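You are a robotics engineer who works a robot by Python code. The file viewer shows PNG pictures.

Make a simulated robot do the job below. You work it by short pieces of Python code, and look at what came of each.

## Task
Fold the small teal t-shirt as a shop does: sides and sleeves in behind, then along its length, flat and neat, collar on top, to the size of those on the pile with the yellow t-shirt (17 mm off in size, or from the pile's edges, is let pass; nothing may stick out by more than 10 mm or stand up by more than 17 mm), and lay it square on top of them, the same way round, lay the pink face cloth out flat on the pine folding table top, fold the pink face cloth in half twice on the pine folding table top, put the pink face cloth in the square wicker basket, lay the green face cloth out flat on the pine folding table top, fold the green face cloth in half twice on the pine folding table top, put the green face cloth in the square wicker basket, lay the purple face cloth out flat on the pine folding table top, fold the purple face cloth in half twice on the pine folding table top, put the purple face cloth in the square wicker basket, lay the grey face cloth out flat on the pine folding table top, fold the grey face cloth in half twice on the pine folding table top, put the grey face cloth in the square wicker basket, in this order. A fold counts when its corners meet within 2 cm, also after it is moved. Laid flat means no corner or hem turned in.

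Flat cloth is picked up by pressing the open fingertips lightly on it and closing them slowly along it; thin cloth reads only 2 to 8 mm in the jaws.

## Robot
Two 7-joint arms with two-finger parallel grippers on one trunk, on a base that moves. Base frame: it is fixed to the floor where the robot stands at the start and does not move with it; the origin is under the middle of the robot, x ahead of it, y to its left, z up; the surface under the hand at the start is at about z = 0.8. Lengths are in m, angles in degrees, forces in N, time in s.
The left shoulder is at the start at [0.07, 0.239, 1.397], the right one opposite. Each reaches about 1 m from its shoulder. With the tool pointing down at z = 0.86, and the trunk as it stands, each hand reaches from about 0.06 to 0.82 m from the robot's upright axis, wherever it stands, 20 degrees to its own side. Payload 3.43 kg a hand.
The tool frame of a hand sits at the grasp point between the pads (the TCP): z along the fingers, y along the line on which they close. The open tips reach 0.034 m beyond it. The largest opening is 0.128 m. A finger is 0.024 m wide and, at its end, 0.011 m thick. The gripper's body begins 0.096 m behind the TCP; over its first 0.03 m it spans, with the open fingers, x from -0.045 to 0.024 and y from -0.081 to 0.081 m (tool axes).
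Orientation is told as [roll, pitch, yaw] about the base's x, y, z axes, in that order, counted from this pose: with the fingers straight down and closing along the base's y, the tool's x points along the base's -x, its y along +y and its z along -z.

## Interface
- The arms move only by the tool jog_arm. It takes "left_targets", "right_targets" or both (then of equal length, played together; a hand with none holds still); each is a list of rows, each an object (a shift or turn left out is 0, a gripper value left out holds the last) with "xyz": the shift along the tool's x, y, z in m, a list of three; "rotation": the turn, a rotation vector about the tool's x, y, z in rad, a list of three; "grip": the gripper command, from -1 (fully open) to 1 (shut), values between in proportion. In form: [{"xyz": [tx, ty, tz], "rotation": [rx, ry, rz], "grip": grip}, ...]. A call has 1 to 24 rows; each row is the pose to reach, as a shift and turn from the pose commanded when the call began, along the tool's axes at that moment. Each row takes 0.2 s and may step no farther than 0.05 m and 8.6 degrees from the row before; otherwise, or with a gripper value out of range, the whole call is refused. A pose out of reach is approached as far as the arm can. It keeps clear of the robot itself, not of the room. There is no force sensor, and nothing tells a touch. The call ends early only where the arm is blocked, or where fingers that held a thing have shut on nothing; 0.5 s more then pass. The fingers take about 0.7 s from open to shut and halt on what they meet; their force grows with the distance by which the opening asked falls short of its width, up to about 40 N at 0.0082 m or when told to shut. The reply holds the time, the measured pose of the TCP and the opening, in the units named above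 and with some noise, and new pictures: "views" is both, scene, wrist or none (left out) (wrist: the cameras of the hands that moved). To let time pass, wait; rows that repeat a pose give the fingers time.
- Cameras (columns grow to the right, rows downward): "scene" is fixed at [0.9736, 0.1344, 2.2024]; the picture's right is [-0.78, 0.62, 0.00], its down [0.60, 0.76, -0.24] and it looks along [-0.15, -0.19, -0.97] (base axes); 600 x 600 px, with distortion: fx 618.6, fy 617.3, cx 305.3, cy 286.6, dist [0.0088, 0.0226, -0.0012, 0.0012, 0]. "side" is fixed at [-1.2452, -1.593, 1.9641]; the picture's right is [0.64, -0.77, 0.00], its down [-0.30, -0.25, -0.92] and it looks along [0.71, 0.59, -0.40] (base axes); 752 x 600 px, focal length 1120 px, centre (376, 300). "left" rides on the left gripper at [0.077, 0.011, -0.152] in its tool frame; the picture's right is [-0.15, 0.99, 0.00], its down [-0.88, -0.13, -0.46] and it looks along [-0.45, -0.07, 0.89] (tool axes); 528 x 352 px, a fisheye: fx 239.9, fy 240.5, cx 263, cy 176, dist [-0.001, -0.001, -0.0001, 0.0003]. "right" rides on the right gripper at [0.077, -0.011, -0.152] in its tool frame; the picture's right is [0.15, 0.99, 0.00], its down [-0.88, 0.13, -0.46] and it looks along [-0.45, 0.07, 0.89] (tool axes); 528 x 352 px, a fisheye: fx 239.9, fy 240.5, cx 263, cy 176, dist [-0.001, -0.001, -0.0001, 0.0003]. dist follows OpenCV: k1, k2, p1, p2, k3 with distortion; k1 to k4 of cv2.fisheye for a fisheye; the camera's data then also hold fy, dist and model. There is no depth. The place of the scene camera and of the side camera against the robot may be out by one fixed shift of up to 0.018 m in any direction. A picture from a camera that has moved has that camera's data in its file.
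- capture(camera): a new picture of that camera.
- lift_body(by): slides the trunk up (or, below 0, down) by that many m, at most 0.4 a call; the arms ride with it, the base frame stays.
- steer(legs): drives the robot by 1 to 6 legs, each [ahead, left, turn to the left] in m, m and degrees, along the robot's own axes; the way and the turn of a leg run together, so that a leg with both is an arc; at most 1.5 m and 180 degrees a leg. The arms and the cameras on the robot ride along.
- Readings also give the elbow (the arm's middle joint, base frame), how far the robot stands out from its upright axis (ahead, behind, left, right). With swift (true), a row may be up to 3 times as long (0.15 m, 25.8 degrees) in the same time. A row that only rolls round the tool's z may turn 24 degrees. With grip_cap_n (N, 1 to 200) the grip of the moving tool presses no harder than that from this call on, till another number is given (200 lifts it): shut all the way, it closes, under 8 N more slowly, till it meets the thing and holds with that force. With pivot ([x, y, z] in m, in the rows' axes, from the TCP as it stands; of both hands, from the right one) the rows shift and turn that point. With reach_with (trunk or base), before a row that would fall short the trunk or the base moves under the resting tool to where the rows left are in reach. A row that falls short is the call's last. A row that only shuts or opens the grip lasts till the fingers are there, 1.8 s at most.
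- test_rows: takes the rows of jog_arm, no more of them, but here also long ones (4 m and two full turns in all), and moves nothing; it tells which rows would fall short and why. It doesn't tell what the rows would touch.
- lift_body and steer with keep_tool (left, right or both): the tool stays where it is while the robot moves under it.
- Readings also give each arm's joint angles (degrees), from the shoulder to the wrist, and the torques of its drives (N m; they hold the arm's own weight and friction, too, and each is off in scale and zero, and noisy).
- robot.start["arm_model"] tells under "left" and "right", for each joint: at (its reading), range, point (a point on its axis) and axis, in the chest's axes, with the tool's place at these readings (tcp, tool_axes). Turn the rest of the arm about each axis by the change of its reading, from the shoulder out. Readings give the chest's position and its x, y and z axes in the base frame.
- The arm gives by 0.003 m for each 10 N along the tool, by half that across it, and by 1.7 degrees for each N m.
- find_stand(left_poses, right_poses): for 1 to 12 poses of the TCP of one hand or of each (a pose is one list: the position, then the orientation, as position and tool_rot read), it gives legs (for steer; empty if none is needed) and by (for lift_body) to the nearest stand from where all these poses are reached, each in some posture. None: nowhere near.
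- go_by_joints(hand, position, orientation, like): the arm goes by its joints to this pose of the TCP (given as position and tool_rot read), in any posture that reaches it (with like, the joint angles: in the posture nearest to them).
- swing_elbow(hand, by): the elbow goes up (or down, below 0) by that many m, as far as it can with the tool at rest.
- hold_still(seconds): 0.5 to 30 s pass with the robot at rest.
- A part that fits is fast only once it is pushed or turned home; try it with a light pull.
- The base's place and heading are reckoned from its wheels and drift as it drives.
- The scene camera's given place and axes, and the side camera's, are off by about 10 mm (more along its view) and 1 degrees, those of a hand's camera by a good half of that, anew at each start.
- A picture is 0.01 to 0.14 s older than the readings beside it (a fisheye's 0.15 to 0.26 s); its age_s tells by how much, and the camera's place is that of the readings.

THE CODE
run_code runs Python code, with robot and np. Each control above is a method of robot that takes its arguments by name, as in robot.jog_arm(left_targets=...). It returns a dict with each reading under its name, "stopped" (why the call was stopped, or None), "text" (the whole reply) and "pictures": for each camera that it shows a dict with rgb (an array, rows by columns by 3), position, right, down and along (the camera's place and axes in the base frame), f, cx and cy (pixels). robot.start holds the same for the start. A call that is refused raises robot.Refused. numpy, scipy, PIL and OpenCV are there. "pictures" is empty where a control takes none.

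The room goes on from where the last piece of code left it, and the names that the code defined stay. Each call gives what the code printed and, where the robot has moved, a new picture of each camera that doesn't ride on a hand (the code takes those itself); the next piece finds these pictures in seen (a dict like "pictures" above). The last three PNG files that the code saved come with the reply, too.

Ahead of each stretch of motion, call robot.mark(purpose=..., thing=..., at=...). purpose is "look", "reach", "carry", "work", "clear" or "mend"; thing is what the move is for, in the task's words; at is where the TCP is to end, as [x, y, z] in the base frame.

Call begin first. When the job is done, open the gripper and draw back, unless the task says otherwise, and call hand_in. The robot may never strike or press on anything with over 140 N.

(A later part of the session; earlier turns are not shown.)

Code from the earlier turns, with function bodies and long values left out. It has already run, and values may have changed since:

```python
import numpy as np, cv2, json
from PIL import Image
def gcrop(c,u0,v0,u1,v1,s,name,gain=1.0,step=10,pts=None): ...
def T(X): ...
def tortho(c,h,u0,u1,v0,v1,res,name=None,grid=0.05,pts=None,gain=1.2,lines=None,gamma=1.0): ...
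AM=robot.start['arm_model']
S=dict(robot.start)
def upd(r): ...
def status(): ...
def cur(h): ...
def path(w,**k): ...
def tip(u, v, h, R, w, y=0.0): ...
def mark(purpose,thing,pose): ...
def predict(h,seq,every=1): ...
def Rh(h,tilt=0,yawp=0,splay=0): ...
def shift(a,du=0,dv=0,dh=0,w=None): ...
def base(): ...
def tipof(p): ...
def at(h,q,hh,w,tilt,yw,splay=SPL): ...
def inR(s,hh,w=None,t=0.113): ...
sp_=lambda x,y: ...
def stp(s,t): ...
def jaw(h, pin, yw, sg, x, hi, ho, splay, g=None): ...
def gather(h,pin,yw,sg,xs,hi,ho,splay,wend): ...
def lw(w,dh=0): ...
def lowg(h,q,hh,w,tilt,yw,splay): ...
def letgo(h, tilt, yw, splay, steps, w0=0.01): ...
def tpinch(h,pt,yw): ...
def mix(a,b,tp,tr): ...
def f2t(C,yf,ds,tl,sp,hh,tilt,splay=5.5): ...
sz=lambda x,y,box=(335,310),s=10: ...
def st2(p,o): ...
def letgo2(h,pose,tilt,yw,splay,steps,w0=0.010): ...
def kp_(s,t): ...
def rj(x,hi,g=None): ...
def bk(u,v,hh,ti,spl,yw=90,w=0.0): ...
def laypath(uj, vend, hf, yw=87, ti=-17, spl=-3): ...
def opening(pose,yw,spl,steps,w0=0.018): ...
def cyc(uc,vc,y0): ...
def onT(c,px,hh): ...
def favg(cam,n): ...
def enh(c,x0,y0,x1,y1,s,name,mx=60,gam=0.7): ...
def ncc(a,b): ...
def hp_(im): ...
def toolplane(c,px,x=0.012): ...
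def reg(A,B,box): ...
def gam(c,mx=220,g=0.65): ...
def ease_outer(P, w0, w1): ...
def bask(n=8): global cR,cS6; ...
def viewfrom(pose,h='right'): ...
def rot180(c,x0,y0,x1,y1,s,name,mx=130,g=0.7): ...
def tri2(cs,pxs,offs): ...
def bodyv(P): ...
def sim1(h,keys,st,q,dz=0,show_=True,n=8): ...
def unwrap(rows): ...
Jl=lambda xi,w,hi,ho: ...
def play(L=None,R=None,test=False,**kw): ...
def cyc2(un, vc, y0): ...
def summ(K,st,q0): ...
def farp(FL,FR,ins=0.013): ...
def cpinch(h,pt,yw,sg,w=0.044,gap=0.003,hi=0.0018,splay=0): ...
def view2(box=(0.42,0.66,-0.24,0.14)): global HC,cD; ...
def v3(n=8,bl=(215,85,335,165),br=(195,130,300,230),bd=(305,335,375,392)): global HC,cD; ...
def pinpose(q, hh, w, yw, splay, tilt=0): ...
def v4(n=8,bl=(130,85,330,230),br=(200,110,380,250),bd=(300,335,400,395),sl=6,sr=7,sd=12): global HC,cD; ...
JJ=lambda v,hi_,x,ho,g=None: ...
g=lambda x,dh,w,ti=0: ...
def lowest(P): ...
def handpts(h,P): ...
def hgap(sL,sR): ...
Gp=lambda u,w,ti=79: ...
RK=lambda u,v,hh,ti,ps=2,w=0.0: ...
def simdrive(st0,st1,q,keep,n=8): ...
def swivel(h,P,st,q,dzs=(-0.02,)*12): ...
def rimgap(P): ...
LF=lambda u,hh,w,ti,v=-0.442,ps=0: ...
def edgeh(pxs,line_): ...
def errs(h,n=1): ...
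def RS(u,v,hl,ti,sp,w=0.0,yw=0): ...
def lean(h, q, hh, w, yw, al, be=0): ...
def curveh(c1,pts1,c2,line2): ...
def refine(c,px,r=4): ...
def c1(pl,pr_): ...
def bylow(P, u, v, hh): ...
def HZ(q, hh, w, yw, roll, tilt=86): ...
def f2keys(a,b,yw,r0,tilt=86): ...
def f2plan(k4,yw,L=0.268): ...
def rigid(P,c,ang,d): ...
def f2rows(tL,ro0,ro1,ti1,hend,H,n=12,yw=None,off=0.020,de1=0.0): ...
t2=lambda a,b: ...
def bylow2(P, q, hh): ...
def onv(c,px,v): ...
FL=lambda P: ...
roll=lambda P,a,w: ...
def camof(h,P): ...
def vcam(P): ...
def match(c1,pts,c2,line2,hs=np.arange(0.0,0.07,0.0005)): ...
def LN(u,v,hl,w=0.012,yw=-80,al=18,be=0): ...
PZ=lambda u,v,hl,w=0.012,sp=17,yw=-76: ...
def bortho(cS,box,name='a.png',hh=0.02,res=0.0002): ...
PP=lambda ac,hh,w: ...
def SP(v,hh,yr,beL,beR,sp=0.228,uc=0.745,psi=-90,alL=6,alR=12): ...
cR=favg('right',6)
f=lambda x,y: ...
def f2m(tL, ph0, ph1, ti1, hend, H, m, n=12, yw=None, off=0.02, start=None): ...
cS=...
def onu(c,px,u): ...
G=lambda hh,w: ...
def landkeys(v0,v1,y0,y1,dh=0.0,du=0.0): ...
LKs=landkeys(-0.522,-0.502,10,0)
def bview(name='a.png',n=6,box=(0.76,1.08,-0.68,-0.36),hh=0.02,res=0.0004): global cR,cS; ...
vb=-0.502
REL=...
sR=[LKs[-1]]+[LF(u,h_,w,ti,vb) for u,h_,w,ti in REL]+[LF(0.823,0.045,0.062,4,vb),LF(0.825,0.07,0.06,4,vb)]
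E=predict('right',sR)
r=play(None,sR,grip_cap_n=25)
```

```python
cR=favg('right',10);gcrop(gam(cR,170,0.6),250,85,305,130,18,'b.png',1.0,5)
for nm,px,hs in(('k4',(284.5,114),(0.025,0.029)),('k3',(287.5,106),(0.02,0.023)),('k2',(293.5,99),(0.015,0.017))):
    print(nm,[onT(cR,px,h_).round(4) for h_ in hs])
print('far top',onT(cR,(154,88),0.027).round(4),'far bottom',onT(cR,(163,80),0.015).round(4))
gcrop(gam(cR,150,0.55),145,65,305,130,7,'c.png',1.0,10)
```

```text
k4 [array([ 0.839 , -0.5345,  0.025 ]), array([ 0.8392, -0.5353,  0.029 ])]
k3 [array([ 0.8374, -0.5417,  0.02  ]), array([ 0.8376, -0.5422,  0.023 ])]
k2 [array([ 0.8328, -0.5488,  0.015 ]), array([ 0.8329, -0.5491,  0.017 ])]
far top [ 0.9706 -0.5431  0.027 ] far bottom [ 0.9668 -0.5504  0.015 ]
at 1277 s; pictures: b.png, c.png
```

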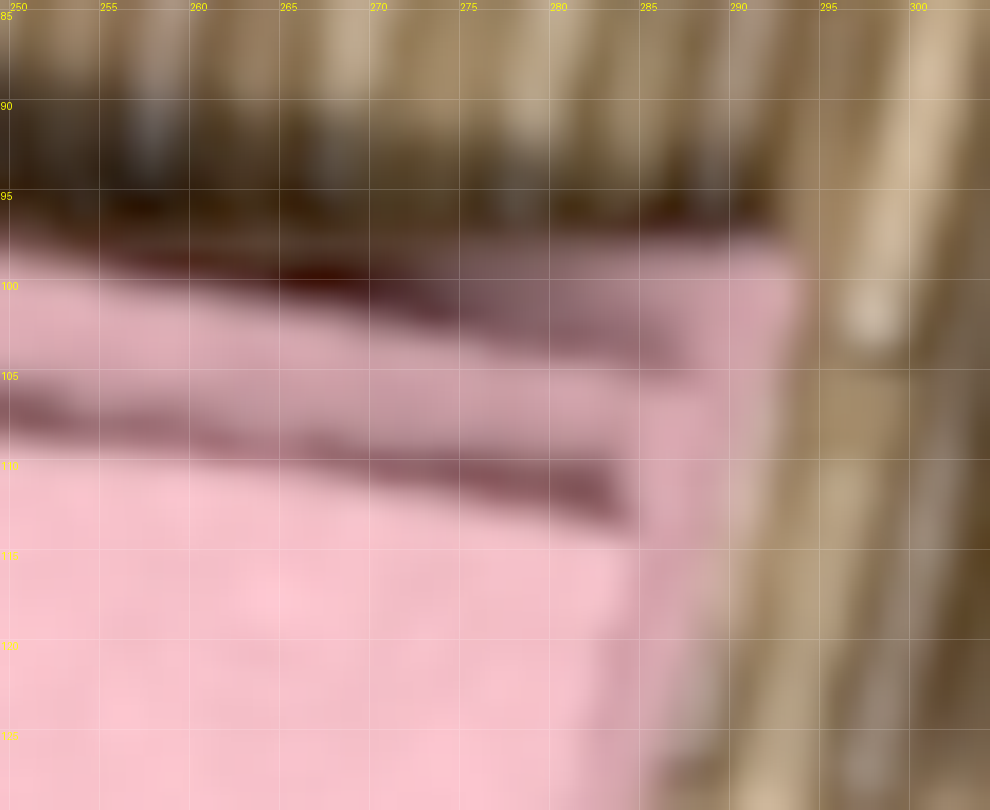

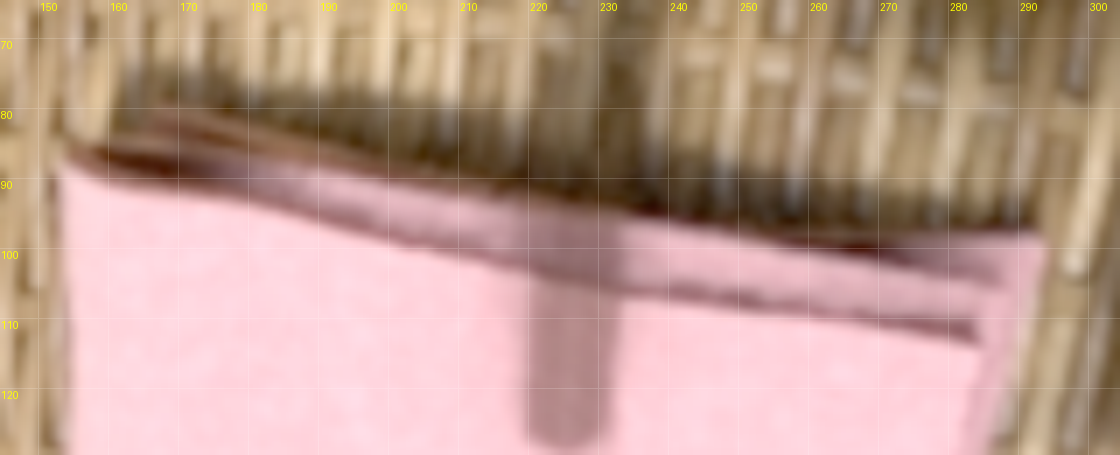

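```python
SC=favg('scene',12);tortho(gam(SC,200,0.8),0.008,0.66,1.13,0.0,0.55,0.0005,'a.png',grid=0.02,gain=1.0)
cL=favg('left',6);Image.fromarray(gam(cL,230,0.8)['rgb']).resize((1056,704),Image.BICUBIC).save('h.png')
cD=favg('side',10);gcrop(gam(cD,220,0.8),290,240,450,325,7,'d.png',1.0,10)
```

```text
at 1277 s; pictures: a.png, h.png, d.png
```

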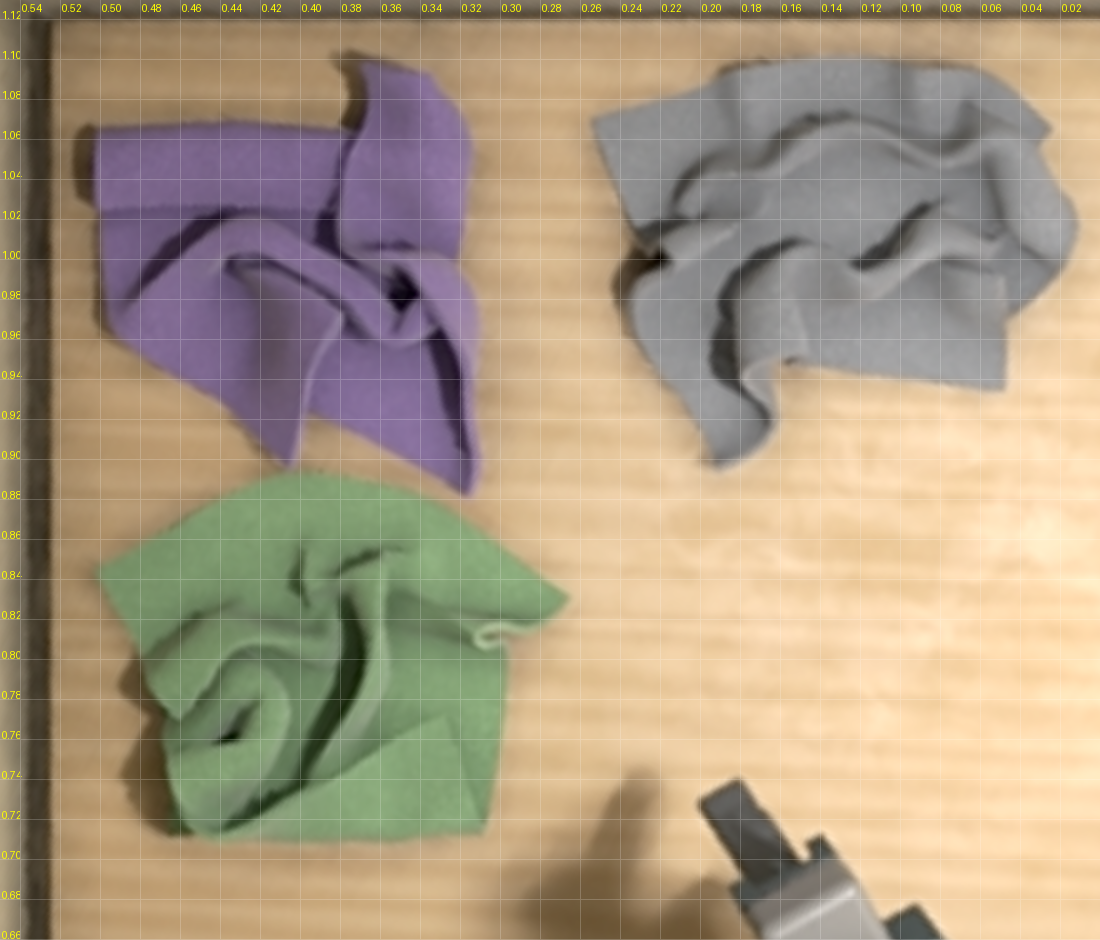

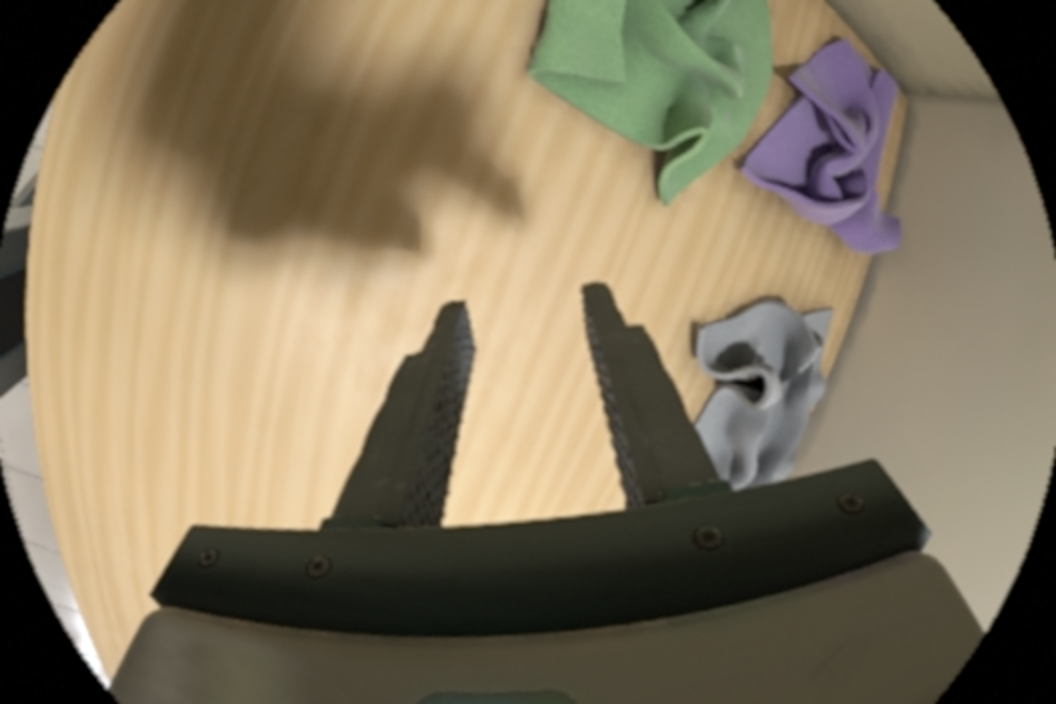

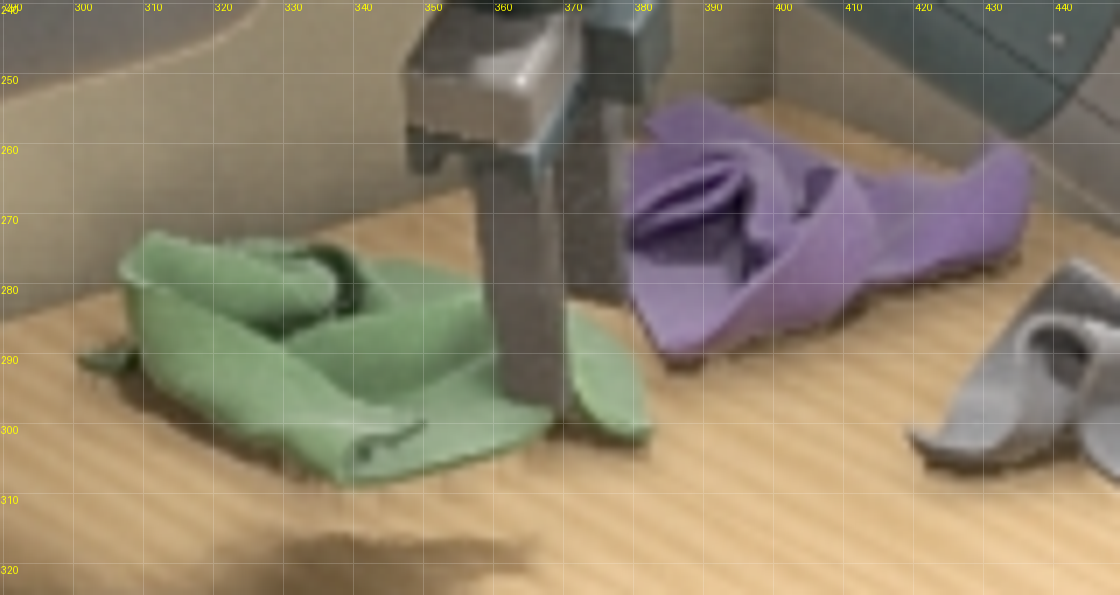

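```python
print(np.array(AM['left']['range']).round(0).tolist())
st=base();qL=np.array(S['left_joint angles'],float)
gp=np.array([0.785,0.328])
sw=swivel('left',cur('left'),st,qL,(-0.02,)*10)
for e_,q in sw[::2]:
    print('start elbow',e_.round(2),q.round())
    keys=[('c',cur('left')),('a',lean('left',gp,0.03,0.03,20,8,4)),('p',lean('left',gp,0.005,0.03,20,8,4)),('m',lean('left',gp+(-0.06,-0.15),0.005,0.03,20,8,4)),('e',lean('left',gp+(-0.07,-0.40),0.005,0.03,20,8,4)),('g2',at('left',(0.765,0.08),0.01,0.044,0,33,0))]
    sim1('left',keys,st,q.copy())
```

```text
[[-66.0, 170.0], [-23.0, 147.0], [-147.0, 147.0], [20.0, 144.0], [-164.0, 164.0], [-115.0, 115.0], [-172.0, 172.0]]
start elbow [0.6  0.45 0.46] [  68.   39. -107.  120.   43.  -86.   29.]
   c      el [0.6  0.45 0.46] ev 0.45 0.45 wrist(chest) [ 0.43  0.17 -0.25] q [68, 39, -107, 120, 43, -86, 29] 
   a      el [0.55 0.51 0.49] ev 0.46 0.51 wrist(chest) [ 0.53  0.35 -0.3 ] q [69, 50, -109, 95, 60, -57, -12] 
   p      el [0.56 0.5  0.47] ev 0.5 0.51 wrist(chest) [ 0.53  0.35 -0.33] q [67, 49, -109, 92, 60, -54, -12] 
   m      el [0.59 0.44 0.43] ev 0.44 0.5 wrist(chest) [ 0.47  0.2  -0.33] q [64, 38, -108, 105, 49, -67, 11] 
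   e      el [0.65 0.23 0.38] ev 0.23 0.42 wrist(chest) [ 0.46 -0.05 -0.33] q [60, 8, -105, 90, 51, -78, 22] 
   g2     el [0.63 0.36 0.41] ev 0.25 0.36 wrist(chest) [ 0.55  0.12 -0.32] q [62, 26, -99, 90, 64, -70, 13] 
start elbow [0.58 0.45 0.42] [ 60.  40. -95. 120.  40. -92.  23.]
   c      el [0.58 0.45 0.42] ev 0.45 0.45 wrist(chest) [ 0.43  0.17 -0.25] q [60, 40, -95, 120, 40, -92, 23] 
   a      el [0.53 0.52 0.45] ev 0.47 0.52 wrist(chest) [ 0.53  0.35 -0.3 ] q [61, 51, -96, 95, 58, -63, -16] 
   p      el [0.53 0.51 0.44] ev 0.51 0.52 wrist(chest) [ 0.53  0.35 -0.33] q [59, 50, -96, 92, 57, -60, -16] 
   m      el [0.57 0.45 0.4 ] ev 0.45 0.5 wrist(chest) [ 0.47  0.2  -0.33] q [56, 39, -97, 105, 46, -73, 6] 
   e      el [0.63 0.24 0.35] ev 0.24 0.43 wrist(chest) [ 0.46 -0.05 -0.33] q [54, 9, -96, 90, 46, -84, 17] 
   g2     el [0.61 0.36 0.37] ev 0.25 0.36 wrist(chest) [ 0.55  0.12 -0.32] q [55, 26, -88, 90, 59, -77, 9] 
start elbow [0.55 0.45 0.38] [ 51.  40. -84. 120.  36. -97.  16.]
   c      el [0.55 0.45 0.38] ev 0.45 0.45 wrist(chest) [ 0.43  0.17 -0.25] q [51, 40, -84, 120, 36, -97, 16] 
   a      el [0.51 0.52 0.42] ev 0.47 0.52 wrist(chest) [ 0.53  0.35 -0.3 ] q [52, 51, -82, 95, 54, -68, -20] 
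   p      el [0.51 0.51 0.41] ev 0.51 0.51 wrist(chest) [ 0.53  0.35 -0.33] q [50, 50, -83, 92, 53, -66, -21] 
   m      el [0.54 0.45 0.36] ev 0.45 0.5 wrist(chest) [ 0.47  0.2  -0.33] q [47, 39, -85, 105, 43, -78, 0] 
   e      el [0.6  0.24 0.31] ev 0.24 0.43 wrist(chest) [ 0.46 -0.05 -0.33] q [48, 9, -87, 90, 40, -89, 11] 
   g2     el [0.58 0.36 0.34] ev 0.25 0.36 wrist(chest) [ 0.55  0.12 -0.32] q [48, 26, -77, 90, 53, -83, 4] 
start elbow [0.52 0.44 0.34] [  42.   38.  -72.  120.   32. -102.    9.]
   c      el [0.52 0.44 0.34] ev 0.44 0.44 wrist(chest) [ 0.43  0.17 -0.25] q [42, 38, -72, 120, 32, -102, 9] 
   a      el [0.49 0.51 0.39] ev 0.46 0.51 wrist(chest) [ 0.53  0.35 -0.3 ] q [43, 50, -69, 95, 51, -74, -25] 
   p      el [0.49 0.5  0.38] ev 0.5 0.51 wrist(chest) [ 0.53  0.35 -0.33] q [41, 48, -69, 92, 50, -71, -25] 
   m      el [0.51 0.44 0.33] ev 0.44 0.5 wrist(chest) [ 0.47  0.2  -0.33] q [39, 38, -73, 105, 39, -84, -7] 
   e      el [0.57 0.23 0.28] ev 0.23 0.42 wrist(chest) [ 0.46 -0.05 -0.33] q [41, 8, -77, 90, 33, -94, 5] 
   g2     el [0.56 0.35 0.3 ] ev 0.25 0.35 wrist(chest) [ 0.55  0.12 -0.32] q [41, 24, -66, 90, 47, -90, -1] 
start elbow [0.49 0.43 0.3 ] [  33.   35.  -60.  120.   27. -106.    0.]
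   c      el [0.49 0.43 0.3 ] ev 0.43 0.43 wrist(chest) [ 0.43  0.17 -0.25] q [33, 35, -60, 120, 27, -106, 0] 
   a      el [0.47 0.49 0.35] ev 0.44 0.49 wrist(chest) [ 0.53  0.35 -0.3 ] q [34, 47, -55, 95, 46, -80, -30] 
   p      el [0.47 0.49 0.34] ev 0.49 0.49 wrist(chest) [ 0.53  0.35 -0.33] q [33, 46, -56, 92, 45, -77, -31] 
   m      el [0.48 0.43 0.29] ev 0.43 0.48 wrist(chest) [ 0.47  0.2  -0.33] q [31, 35, -60, 105, 35, -89, -14] 
   e      el [0.53 0.22 0.25] ev 0.22 0.4 wrist(chest) [ 0.46 -0.05 -0.33] q [34, 6, -68, 90, 25, -98, -3] 
   g2     el [0.53 0.32 0.27] ev 0.23 0.32 wrist(chest) [ 0.55  0.12 -0.32] q [35, 20, -55, 90, 39, -96, -7] 
start elbow [0.46 0.4  0.26] [  25.   30.  -49.  120.   20. -111.  -10.]
   c      el [0.46 0.4  0.26] ev 0.4 0.4 wrist(chest) [ 0.43  0.17 -0.25] q [25, 30, -49, 120, 20, -111, -10] 
   a      el [0.45 0.47 0.31] ev 0.41 0.47 wrist(chest) [ 0.53  0.35 -0.3 ] q [27, 42, -41, 95, 41, -86, -37] 
   p      el [0.45 0.46 0.31] ev 0.46 0.47 wrist(chest) [ 0.53  0.35 -0.33] q [26, 41, -42, 92, 39, -83, -38] 
   m      el [0.45 0.4  0.26] ev 0.4 0.46 wrist(chest) [ 0.47  0.2  -0.33] q [23, 31, -48, 105, 29, -95, -22] 
   e      el [0.5  0.19 0.23] ev 0.19 0.37 wrist(chest) [ 0.46 -0.05 -0.33] q [28, 3, -59, 90, 17, -102, -11] 
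   g2     el [0.5  0.29 0.24] ev 0.21 0.29 wrist(chest) [ 0.55  0.12 -0.32] q [29, 15, -44, 90, 31, -101, -15]
at 1277 s; pictures: none, as the robot has not moved
```

```python
for al,be,yw in((12,22,10),(20,28,20),(10,30,0)):
  for e_,q in (sw[0],sw[4]):
    print(al,be,yw,'start elbow',e_.round(2))
    keys=[('c',cur('left')),('a',lean('left',gp,0.03,0.02,yw,al,be)),('p',lean('left',gp,0.005,0.02,yw,al,be)),('m',lean('left',gp+(-0.06,-0.15),0.005,0.02,yw,al,be)),('e',lean('left',gp+(-0.07,-0.40),0.005,0.02,yw,al,be)),('g2',at('left',(0.765,0.08),0.01,0.044,0,33,0))]
    sim1('left',keys,st,q.copy())
```

```text
12 22 10 start elbow [0.6  0.45 0.46]
   c      el [0.6  0.45 0.46] ev 0.45 0.45 wrist(chest) [ 0.43  0.17 -0.25] q [68, 39, -107, 120, 43, -86, 29] 
   a      el [0.59 0.46 0.47] ev 0.45 0.46 wrist(chest) [ 0.52  0.26 -0.32] q [70, 41, -115, 98, 47, -73, -3] 
   p      el [0.6  0.46 0.46] ev 0.46 0.46 wrist(chest) [ 0.52  0.26 -0.35] q [68, 40, -115, 94, 46, -71, -3] 
   m      el [0.63 0.37 0.42] ev 0.37 0.45 wrist(chest) [ 0.46  0.11 -0.35] q [64, 27, -114, 102, 45, -85, 13] 
   e      el [0.64 0.14 0.38] ev 0.14 0.34 wrist(chest) [ 0.44 -0.14 -0.35] q [60, -4, -108, 78, 51, -93, 16] 
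   g2     el [0.62 0.36 0.39] ev 0.17 0.36 wrist(chest) [ 0.55  0.12 -0.32] q [59, 26, -95, 90, 62, -73, 11] 
12 22 10 start elbow [0.55 0.45 0.38]
   c      el [0.55 0.45 0.38] ev 0.45 0.45 wrist(chest) [ 0.43  0.17 -0.25] q [51, 40, -84, 120, 36, -97, 16] 
   a      el [0.55 0.48 0.41] ev 0.46 0.48 wrist(chest) [ 0.52  0.26 -0.32] q [54, 44, -90, 98, 39, -84, -14] 
   p      el [0.55 0.47 0.4 ] ev 0.47 0.48 wrist(chest) [ 0.52  0.26 -0.35] q [53, 43, -91, 94, 38, -81, -14] 
   m      el [0.57 0.39 0.35] ev 0.39 0.46 wrist(chest) [ 0.45  0.11 -0.35] q [50, 30, -92, 102, 35, -96, 0] 
   e      el [0.6  0.15 0.32] ev 0.15 0.36 wrist(chest) [ 0.44 -0.14 -0.35] q [48, -2, -92, 78, 35, -103, 5] 
   g2     el [0.57 0.35 0.32] ev 0.18 0.35 wrist(chest) [ 0.55  0.12 -0.32] q [45, 25, -73, 90, 50, -86, 2] 
20 28 20 start elbow [0.6  0.45 0.46]
   c      el [0.6  0.45 0.46] ev 0.45 0.45 wrist(chest) [ 0.43  0.17 -0.25] q [68, 39, -107, 120, 43, -86, 29] 
   a      el [0.59 0.45 0.45] ev 0.45 0.46 wrist(chest) [ 0.49  0.24 -0.34] q [67, 40, -114, 100, 36, -81, 17] 
   p      el [0.59 0.44 0.44] ev 0.44 0.45 wrist(chest) [ 0.49  0.24 -0.37] q [65, 38, -115, 97, 34, -79, 17] 
   m      el [0.62 0.35 0.39] ev 0.35 0.44 wrist(chest) [ 0.43  0.09 -0.37] q [60, 24, -113, 102, 36, -95, 29] 
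   e      el [0.62 0.12 0.35] ev 0.12 0.32 wrist(chest) [ 0.41 -0.16 -0.37] q [55, -7, -108, 75, 42, -101, 29] 
   g2     el [0.61 0.36 0.39] ev 0.15 0.36 wrist(chest) [ 0.55  0.12 -0.32] q [57, 26, -92, 90, 60, -75, 10] 
20 28 20 start elbow [0.55 0.45 0.38]
   c      el [0.55 0.45 0.38] ev 0.45 0.45 wrist(chest) [ 0.43  0.17 -0.25] q [51, 40, -84, 120, 36, -97, 16] 
   a      el [0.54 0.47 0.39] ev 0.46 0.47 wrist(chest) [ 0.49  0.24 -0.34] q [51, 42, -91, 100, 27, -89, 4] 
   p      el [0.54 0.46 0.38] ev 0.46 0.47 wrist(chest) [ 0.49  0.24 -0.37] q [49, 41, -91, 97, 26, -86, 4] 
   m      el [0.56 0.37 0.32] ev 0.37 0.45 wrist(chest) [ 0.43  0.09 -0.37] q [46, 27, -93, 102, 23, -103, 15] 
   e      el [0.58 0.13 0.3 ] ev 0.13 0.34 wrist(chest) [ 0.41 -0.16 -0.37] q [44, -6, -92, 75, 24, -109, 17] 
   g2     el [0.57 0.35 0.32] ev 0.16 0.35 wrist(chest) [ 0.55  0.12 -0.32] q [44, 25, -70, 90, 49, -87, 1] 
10 30 0 start elbow [0.6  0.45 0.46]
   c      el [0.6  0.45 0.46] ev 0.45 0.45 wrist(chest) [ 0.43  0.17 -0.25] q [68, 39, -107, 120, 43, -86, 29] 
   a      el [0.62 0.43 0.47] ev 0.43 0.45 wrist(chest) [ 0.53  0.23 -0.34] q [72, 35, -119, 94, 49, -80, -11] 
   p      el [0.62 0.42 0.45] ev 0.42 0.43 wrist(chest) [ 0.53  0.23 -0.36] q [69, 34, -119, 90, 48, -78, -11] 
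   m      el [0.65 0.33 0.42] ev 0.33 0.41 wrist(chest) [ 0.47  0.08 -0.36] q [65, 21, -117, 96, 50, -90, 3] 
   e      el [0.64 0.1  0.38] ev 0.1 0.3 wrist(chest) [ 0.45 -0.17 -0.36] q [60, -10, -111, 68, 57, -97, 3] 
   g2     el [0.62 0.36 0.39] ev 0.13 0.36 wrist(chest) [ 0.55  0.12 -0.32] q [59, 26, -94, 90, 62, -73, 11] 
10 30 0 start elbow [0.55 0.45 0.38]
   c      el [0.55 0.45 0.38] ev 0.45 0.45 wrist(chest) [ 0.43  0.17 -0.25] q [51, 40, -84, 120, 36, -97, 16] 
   a      el [0.57 0.45 0.41] ev 0.45 0.46 wrist(chest) [ 0.53  0.23 -0.34] q [57, 39, -95, 94, 39, -90, -22] 
   p      el [0.57 0.44 0.39] ev 0.44 0.45 wrist(chest) [ 0.53  0.23 -0.36] q [55, 38, -96, 90, 38, -88, -22] 
   m      el [0.6  0.35 0.35] ev 0.35 0.43 wrist(chest) [ 0.47  0.08 -0.36] q [52, 24, -96, 96, 37, -102, -8] 
   e      el [0.6  0.11 0.33] ev 0.11 0.32 wrist(chest) [ 0.45 -0.17 -0.36] q [50, -8, -95, 68, 39, -106, -6] 
   g2     el [0.57 0.35 0.32] ev 0.14 0.35 wrist(chest) [ 0.55  0.12 -0.32] q [45, 25, -72, 90, 50, -86, 2]
at 1277 s; pictures: none, as the robot has not moved
```

```python
def LE(q,hl,sp,w=0.044,ti=-3.6,yw=0):
    # left hand leaning sideways; q: middle between the fingers, on their lower (right) edges
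    R=Rh('left',ti,yw,sp);P=tip(q[0],q[1],0.03,R,w);e=T(P[0]+R@np.array([-0.012,0,0.034]))
    P=shift(P,q[0]-e[0],q[1]-e[1],0);return shift(P,dh=hl-lowest(P)[2])
gq=np.array([0.759,0.333])
PR=LE(gq,0.0032,-26);print(lowest(PR),tipof(PR))
sL=path([cur('left'),LE(gq+(-0.005,-0.05),0.07,-20),LE(gq,0.03,-26),PR],step=0.022,ang=6)
RH=at('right',(0.80,-0.285),0.10,0.032,0,-25,0)
sR=path([cur('right'),LF(0.826,0.13,0.056,4,vb+0.005),at('right',(0.83,-0.38),0.135,0.044,2,-12,0),RH],step=0.035)
print(len(sL),len(sR));predict('left',sL);predict('right',sR);play(sL,sR,test=True)
print([rimgap(p) if tipof(p)[0]>0.77 else None for p in sR])
print([tipof(p).round(3).tolist() for p in sR])
```

```text
[0.79193488 0.333      0.0032    ] [0.75933031 0.34378553 0.01052216]
11 9
left elbow v range 0.43 0.46 h min 0.47 end [0.61 0.43 0.47] q [71, 36, -117, 87, 63, -77, -27] res 0.0001
right elbow v range -0.57 -0.47 h min 0.3 end [ 0.53 -0.47  0.3 ] q [35, 30, -39, 96, 45, -105, -26] res 0.0
test 11 rows: every row is in reach
[(0.026, 0.101), (0.04, 0.096), (0.047, 0.073), (0.046, 0.05), (0.043, 0.041), (0.036, 0.037), (0.026, 0.037), (0.016, 0.053), (0.01, 0.066)]
[[0.855, -0.501, 0.089], [0.852, -0.49, 0.12], [0.846, -0.46, 0.132], [0.84, -0.427, 0.134], [0.832, -0.394, 0.132], [0.824, -0.362, 0.126], [0.814, -0.331, 0.117], [0.805, -0.3, 0.106], [0.8, -0.285, 0.1]]
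at 1277 s; pictures: scene, side
```

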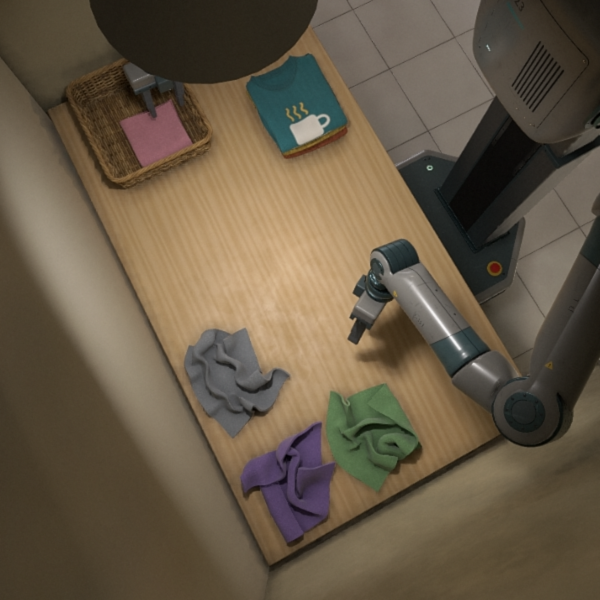

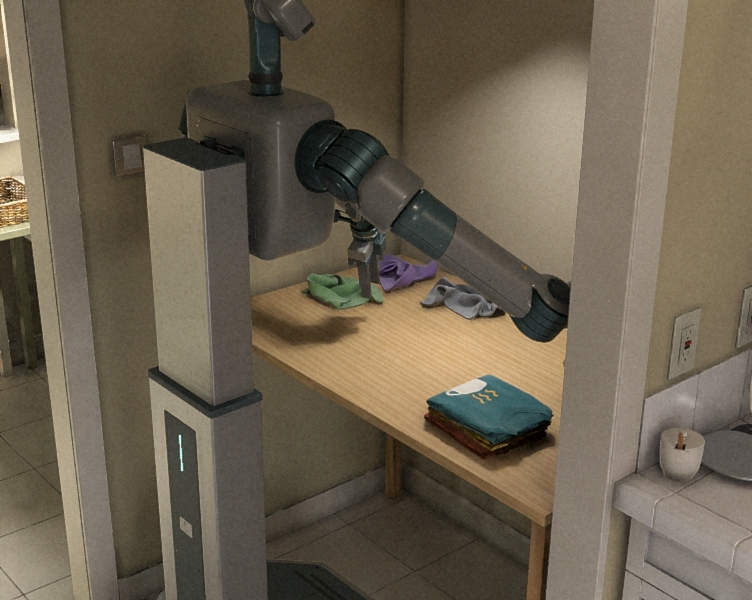

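```python
mark('reach','green face cloth',PR);r=play(sL,sR,grip_cap_n=20);status()
cL=favg('left',4);Image.fromarray(gam(cL,230,0.8)['rgb']).resize((1056,704),Image.BICUBIC).save('h.png')
cS=favg('scene',8);bortho(cS,(0.76,1.08,-0.68,-0.36),'a.png',0.025,0.0004)
```

```text
left tcp [0.7614 0.3288 0.0423] err [ 0.1 -0.1  1.3] ori [-90.   26.2   3.8] w 0.0426 elbow [0.61 0.44 0.47] q [71, 37, -116, 88, 62, -78, -27]
right tcp [ 0.8005 -0.2848  0.1344] err [0.5 0.2 0.4] ori [65.2  0.   0. ] w 0.031 elbow [ 0.53 -0.49  0.31] q [36, 32, -42, 98, 47, -104, -24]
t 1280.4 stopped None chest z 1.3963
at 1280 s; pictures: scene, side, h.png, a.png
```

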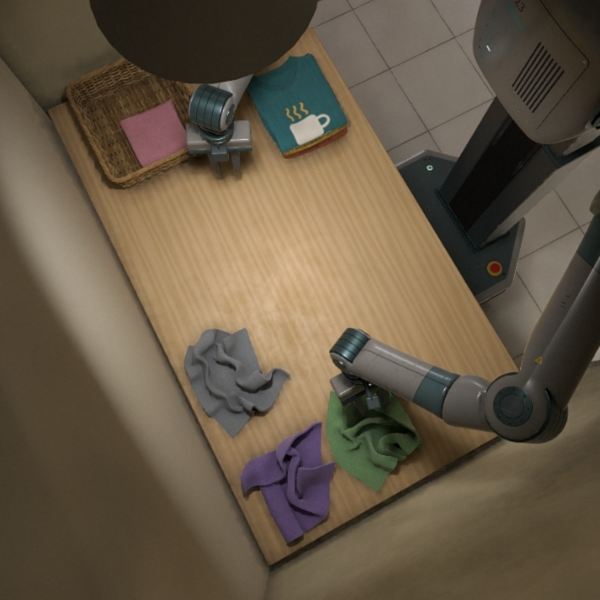

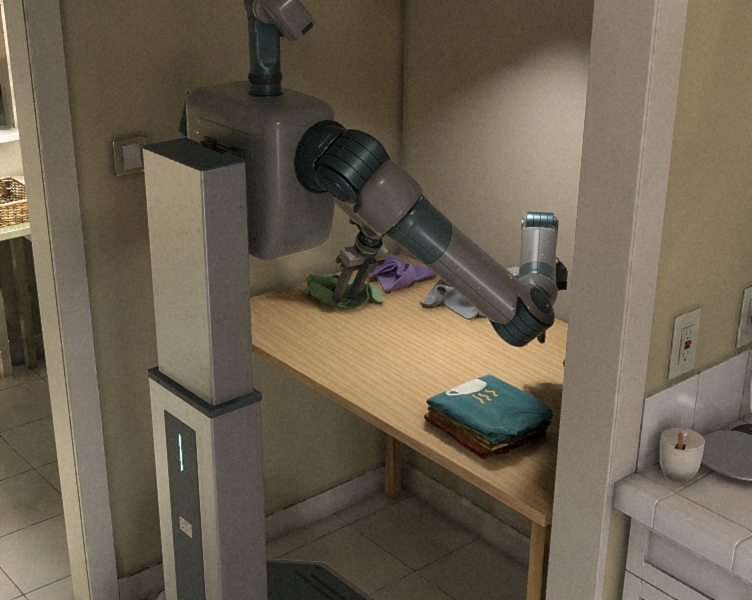

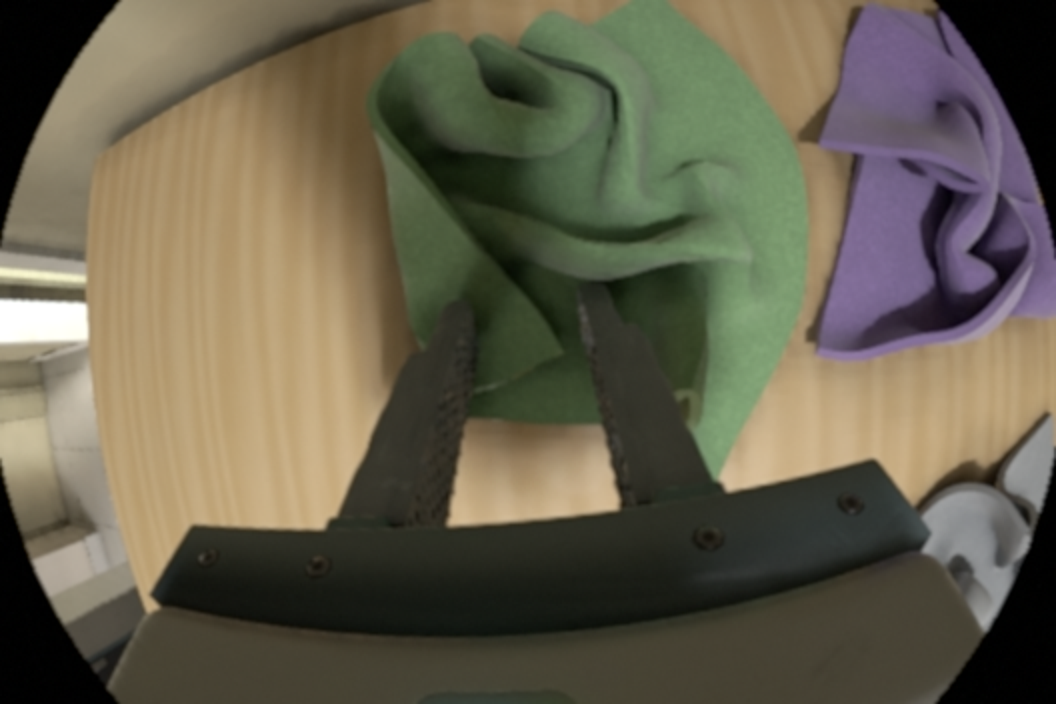

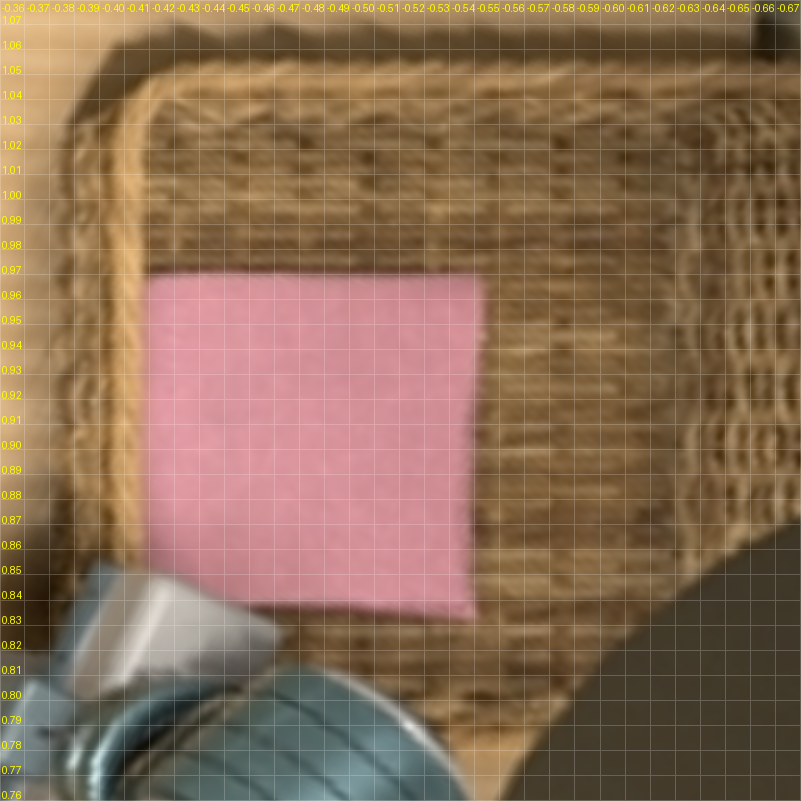

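```python
K=[((0,0),-26),((-0.035,-0.03),-25),((-0.058,-0.12),-20),((-0.06,-0.27),-12),((-0.06,-0.415),-5)]
sL=path([LE(gq+d,0.0034,sp) for d,sp in K],step=0.03)
sL=[shift(p,dh=0.0034-lowest(p)[2]) for p in sL]
print(len(sL),hgap(sL,[cur('right')])[-3:]);predict('left',sL)
mark('work','green face cloth',sL[-1]);r=play(sL,None);status()
SC=favg('scene',8);tortho(gam(SC,220,0.8),0.008,0.58,1.0,-0.26,0.26,0.0005,'a.png',grid=0.02,gain=1.0)
HC={h:favg(h,4) for h in('left','right')}
Image.fromarray(np.vstack([gam(HC[h],230,0.8)['rgb'] for h in('left','right')])).resize((1056,1408),Image.BICUBIC).save('h.png')
```

```text
15 [0.112 0.09  0.08 ]
left elbow v range 0.22 0.44 h min 0.4 end [0.66 0.22 0.4 ] q [63, 6, -104, 83, 67, -77, -6] res 0.0002
left tcp [ 0.702  -0.0732  0.0415] err [ 0.8 -0.2  1.2] ori [-89.9   5.5   3.7] w 0.0426 elbow [0.66 0.22 0.4 ] q [63, 6, -104, 84, 67, -78, -6]
right tcp [ 0.8001 -0.2859  0.1341] err [ 0.1 -0.9  0.1] ori [65.2  0.   0. ] w 0.031 elbow [ 0.53 -0.49  0.31] q [36, 32, -42, 98, 47, -104, -24]
t 1283.9 stopped None chest z 1.3965
at 1284 s; pictures: scene, side, a.png, h.png
```

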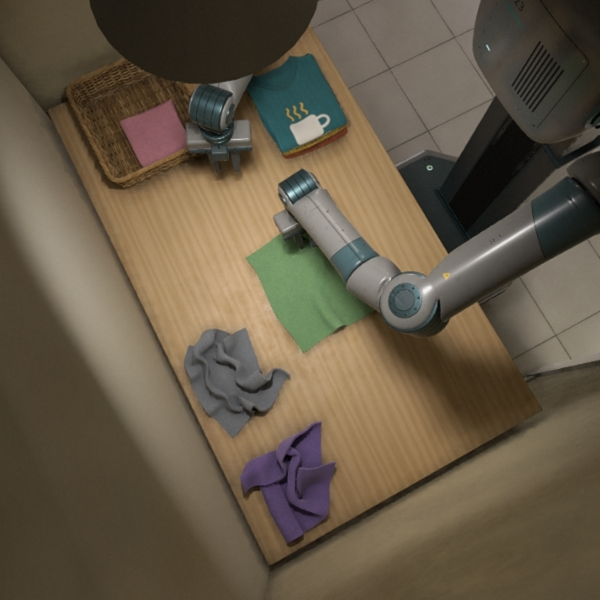

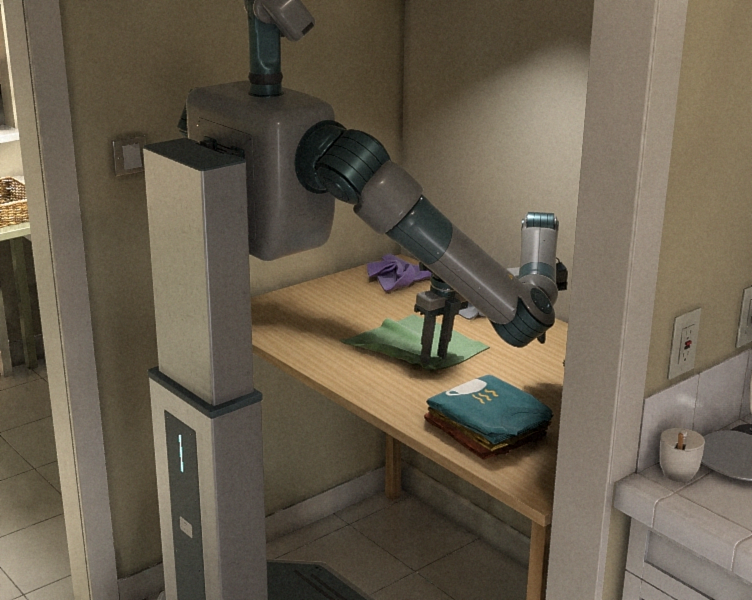

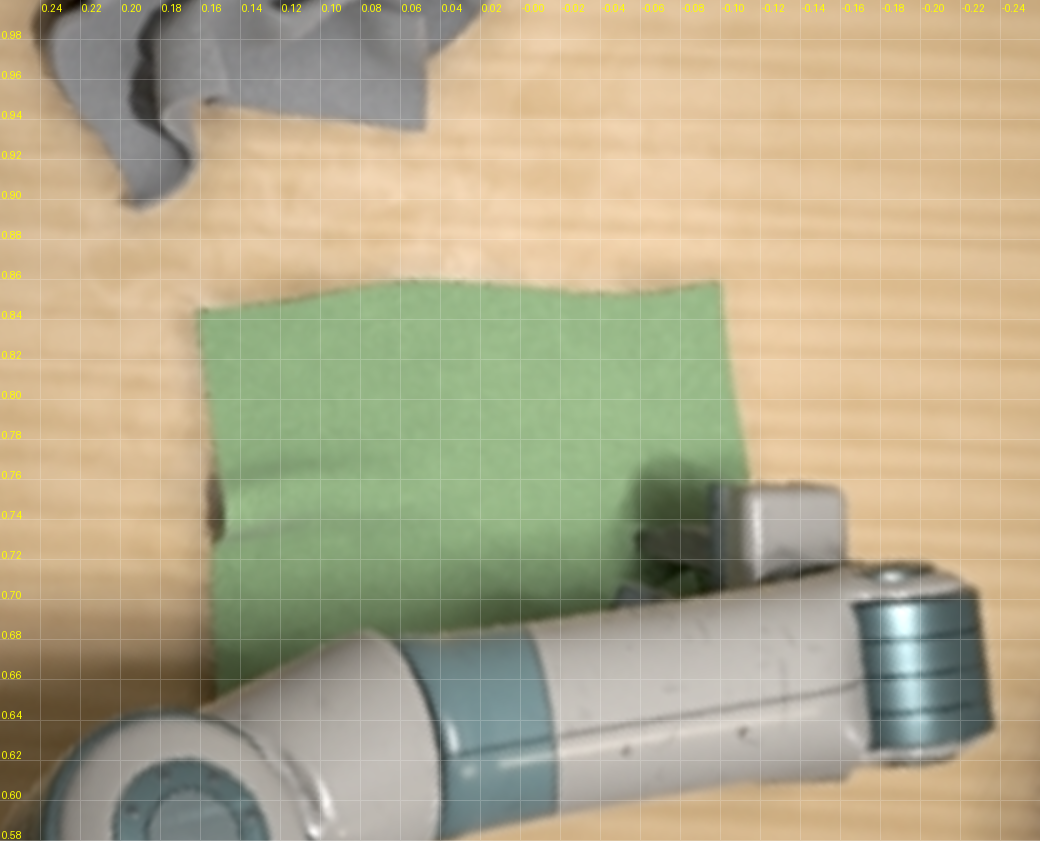

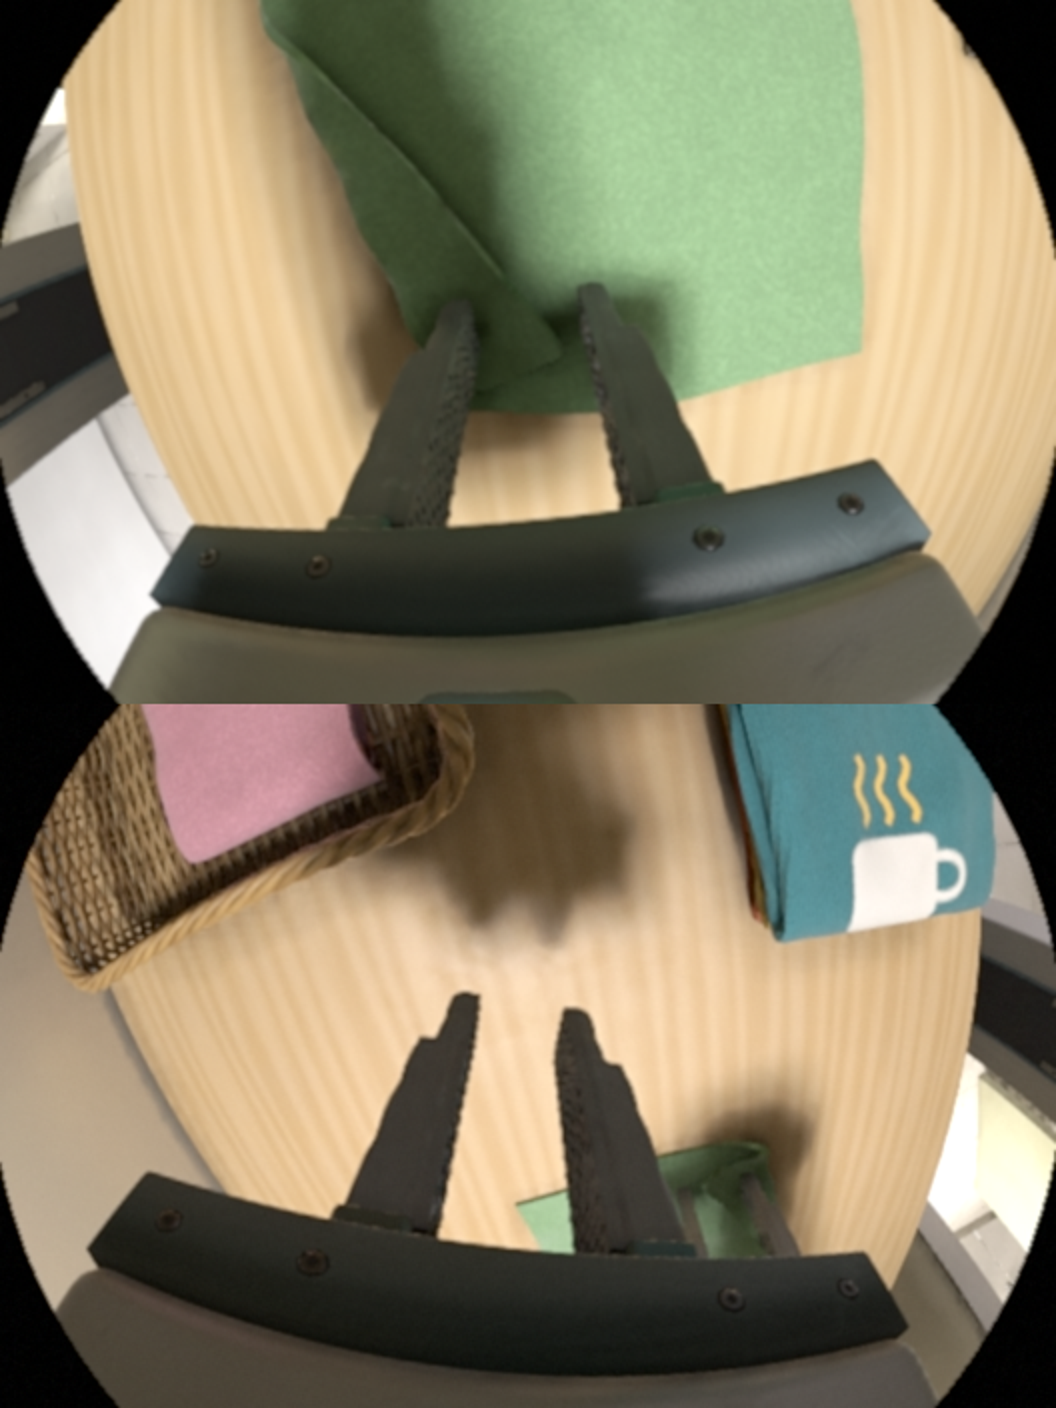

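```python
cL=HC['left']
for nm,px,hh in(('flap corner',(281,177),0.008),('flap side@fold',(238,196),0.008),('flap hem mid',(205,90),0.009),('flap hem',(140,22),0.012),('fold',(131,12),0.008),('fold',(175,105),0.006),('fold',(205,165),0.006),('right edge',(240,206),0.004),('G1',(431,176),0.004)):
    print(nm,onT(cL,px,hh).round(4))
tortho(gam(cL,200,0.6),0.007,0.58,0.80,-0.14,0.10,0.0003,'a.png',grid=0.01,gain=1.0)
cD=favg('side',10);gcrop(gam(cD,220,0.8),335,300,500,385,7,'d.png',1.0,10)
print(lowest(cur('left')),tipof(cur('left')))
```

```text
flap corner [ 0.7121 -0.0886  0.008 ]
flap side@fold [ 0.6723 -0.1024  0.008 ]
flap hem mid [ 0.6626 -0.0084  0.009 ]
flap hem [0.6159 0.0643 0.012 ]
fold [0.6053 0.0795 0.008 ]
fold [ 0.633  -0.0151  0.006 ]
fold [ 0.6482 -0.0709  0.006 ]
right edge [ 0.6711 -0.1148  0.004 ]
G1 [ 0.858 -0.106  0.004]
[ 0.73193488 -0.082       0.0034    ] [ 0.69906567 -0.07004566  0.00651589]
at 1284 s; pictures: a.png, d.png
```

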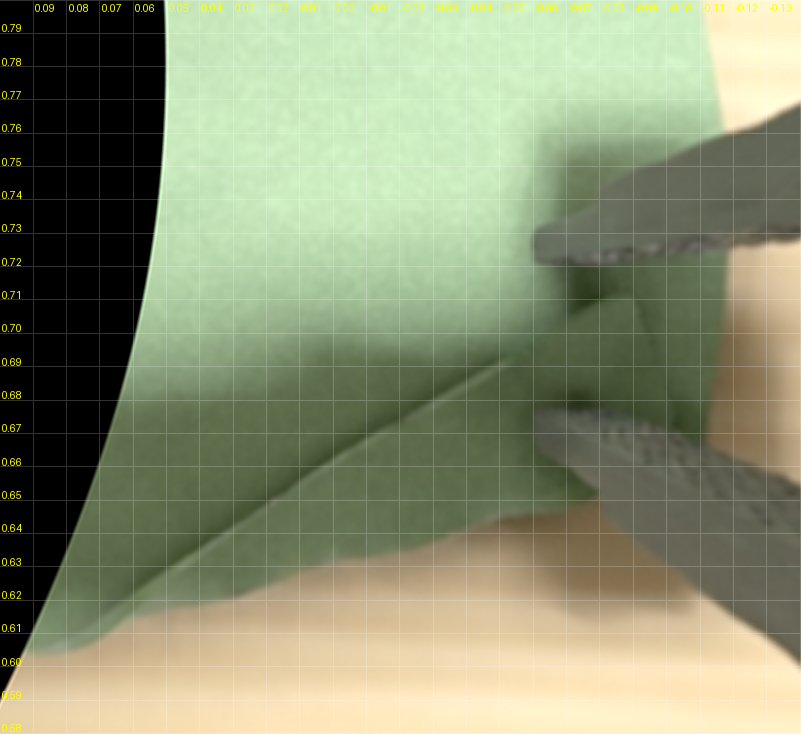

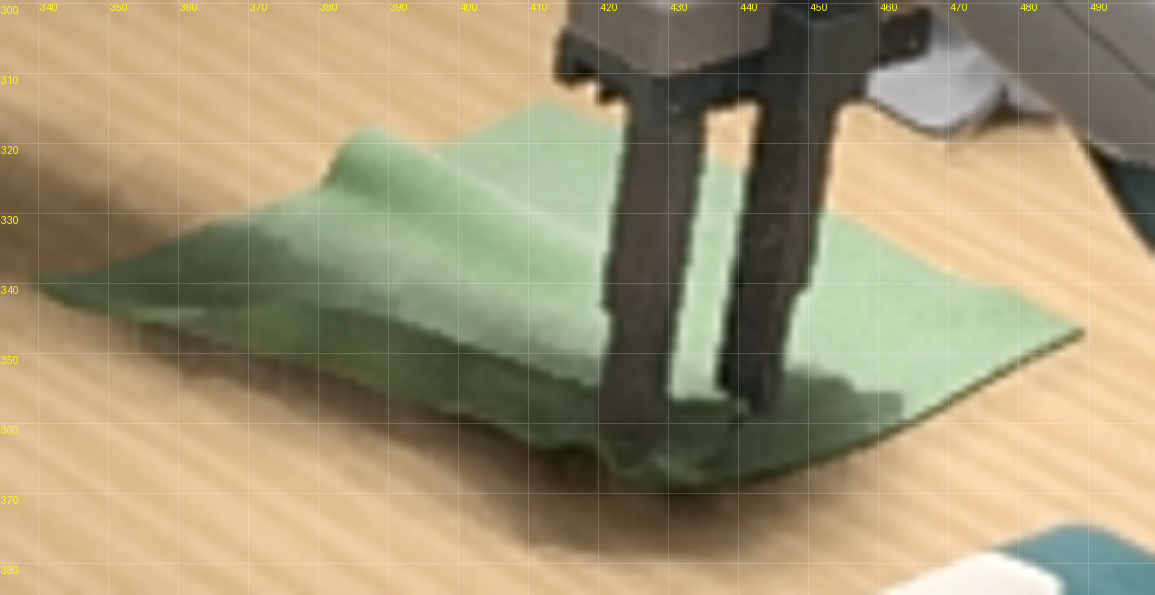

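```python
p,R,w=cur('left');pin=T(p+R@np.array([0,w/2,0.034]));nf=T(p+R@np.array([0,-w/2,0.034]));print(pin,nf)
xs=[0.050,0.060,0.072,0.085,0.098,0.111,0.122];ho=[0.0082,0.0084,0.0084,0.008,0.0075,0.007,0.0075]
sL=[jaw('left',pin[:2],4*(x-0.044)/0.08,-1,x,pin[2]-0.0004*min(1,(x-0.044)/0.03),b,-5) for x,b in zip(xs,ho)]
for P in sL: print(T(P[0]+P[1]@np.array([0,P[2]/2,0.034])).round(4),T(P[0]+P[1]@np.array([0,-P[2]/2,0.034])).round(4),lowest(P).round(4))
print(hgap(sL,[cur('right')]))
```

```text
[ 0.72102226 -0.07004566  0.0051345 ] [ 0.67710908 -0.07004566  0.00789728]
[ 0.721  -0.07    0.0051] [ 0.6711 -0.0703  0.0082] [ 0.732  -0.0819  0.0033]
[ 0.721  -0.07    0.0049] [ 0.6611 -0.0709  0.0084] [ 0.7321 -0.0818  0.0032]
[ 0.721  -0.07    0.0048] [ 0.6491 -0.0718  0.0084] [ 0.7322 -0.0817  0.0032]
[ 0.721  -0.07    0.0047] [ 0.6361 -0.0731  0.008 ] [ 0.7324 -0.0816  0.0033]
[ 0.721  -0.07    0.0047] [ 0.6232 -0.0747  0.0075] [ 0.7325 -0.0815  0.0034]
[ 0.721  -0.07    0.0047] [ 0.6102 -0.0765  0.007 ] [ 0.7327 -0.0813  0.0035]
[ 0.721  -0.07    0.0047] [ 0.5993 -0.0783  0.0075] [ 0.7328 -0.0812  0.0034]
[0.081 0.083 0.087 0.09  0.092 0.095 0.097]
at 1284 s; pictures: none, as the robot has not moved
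```

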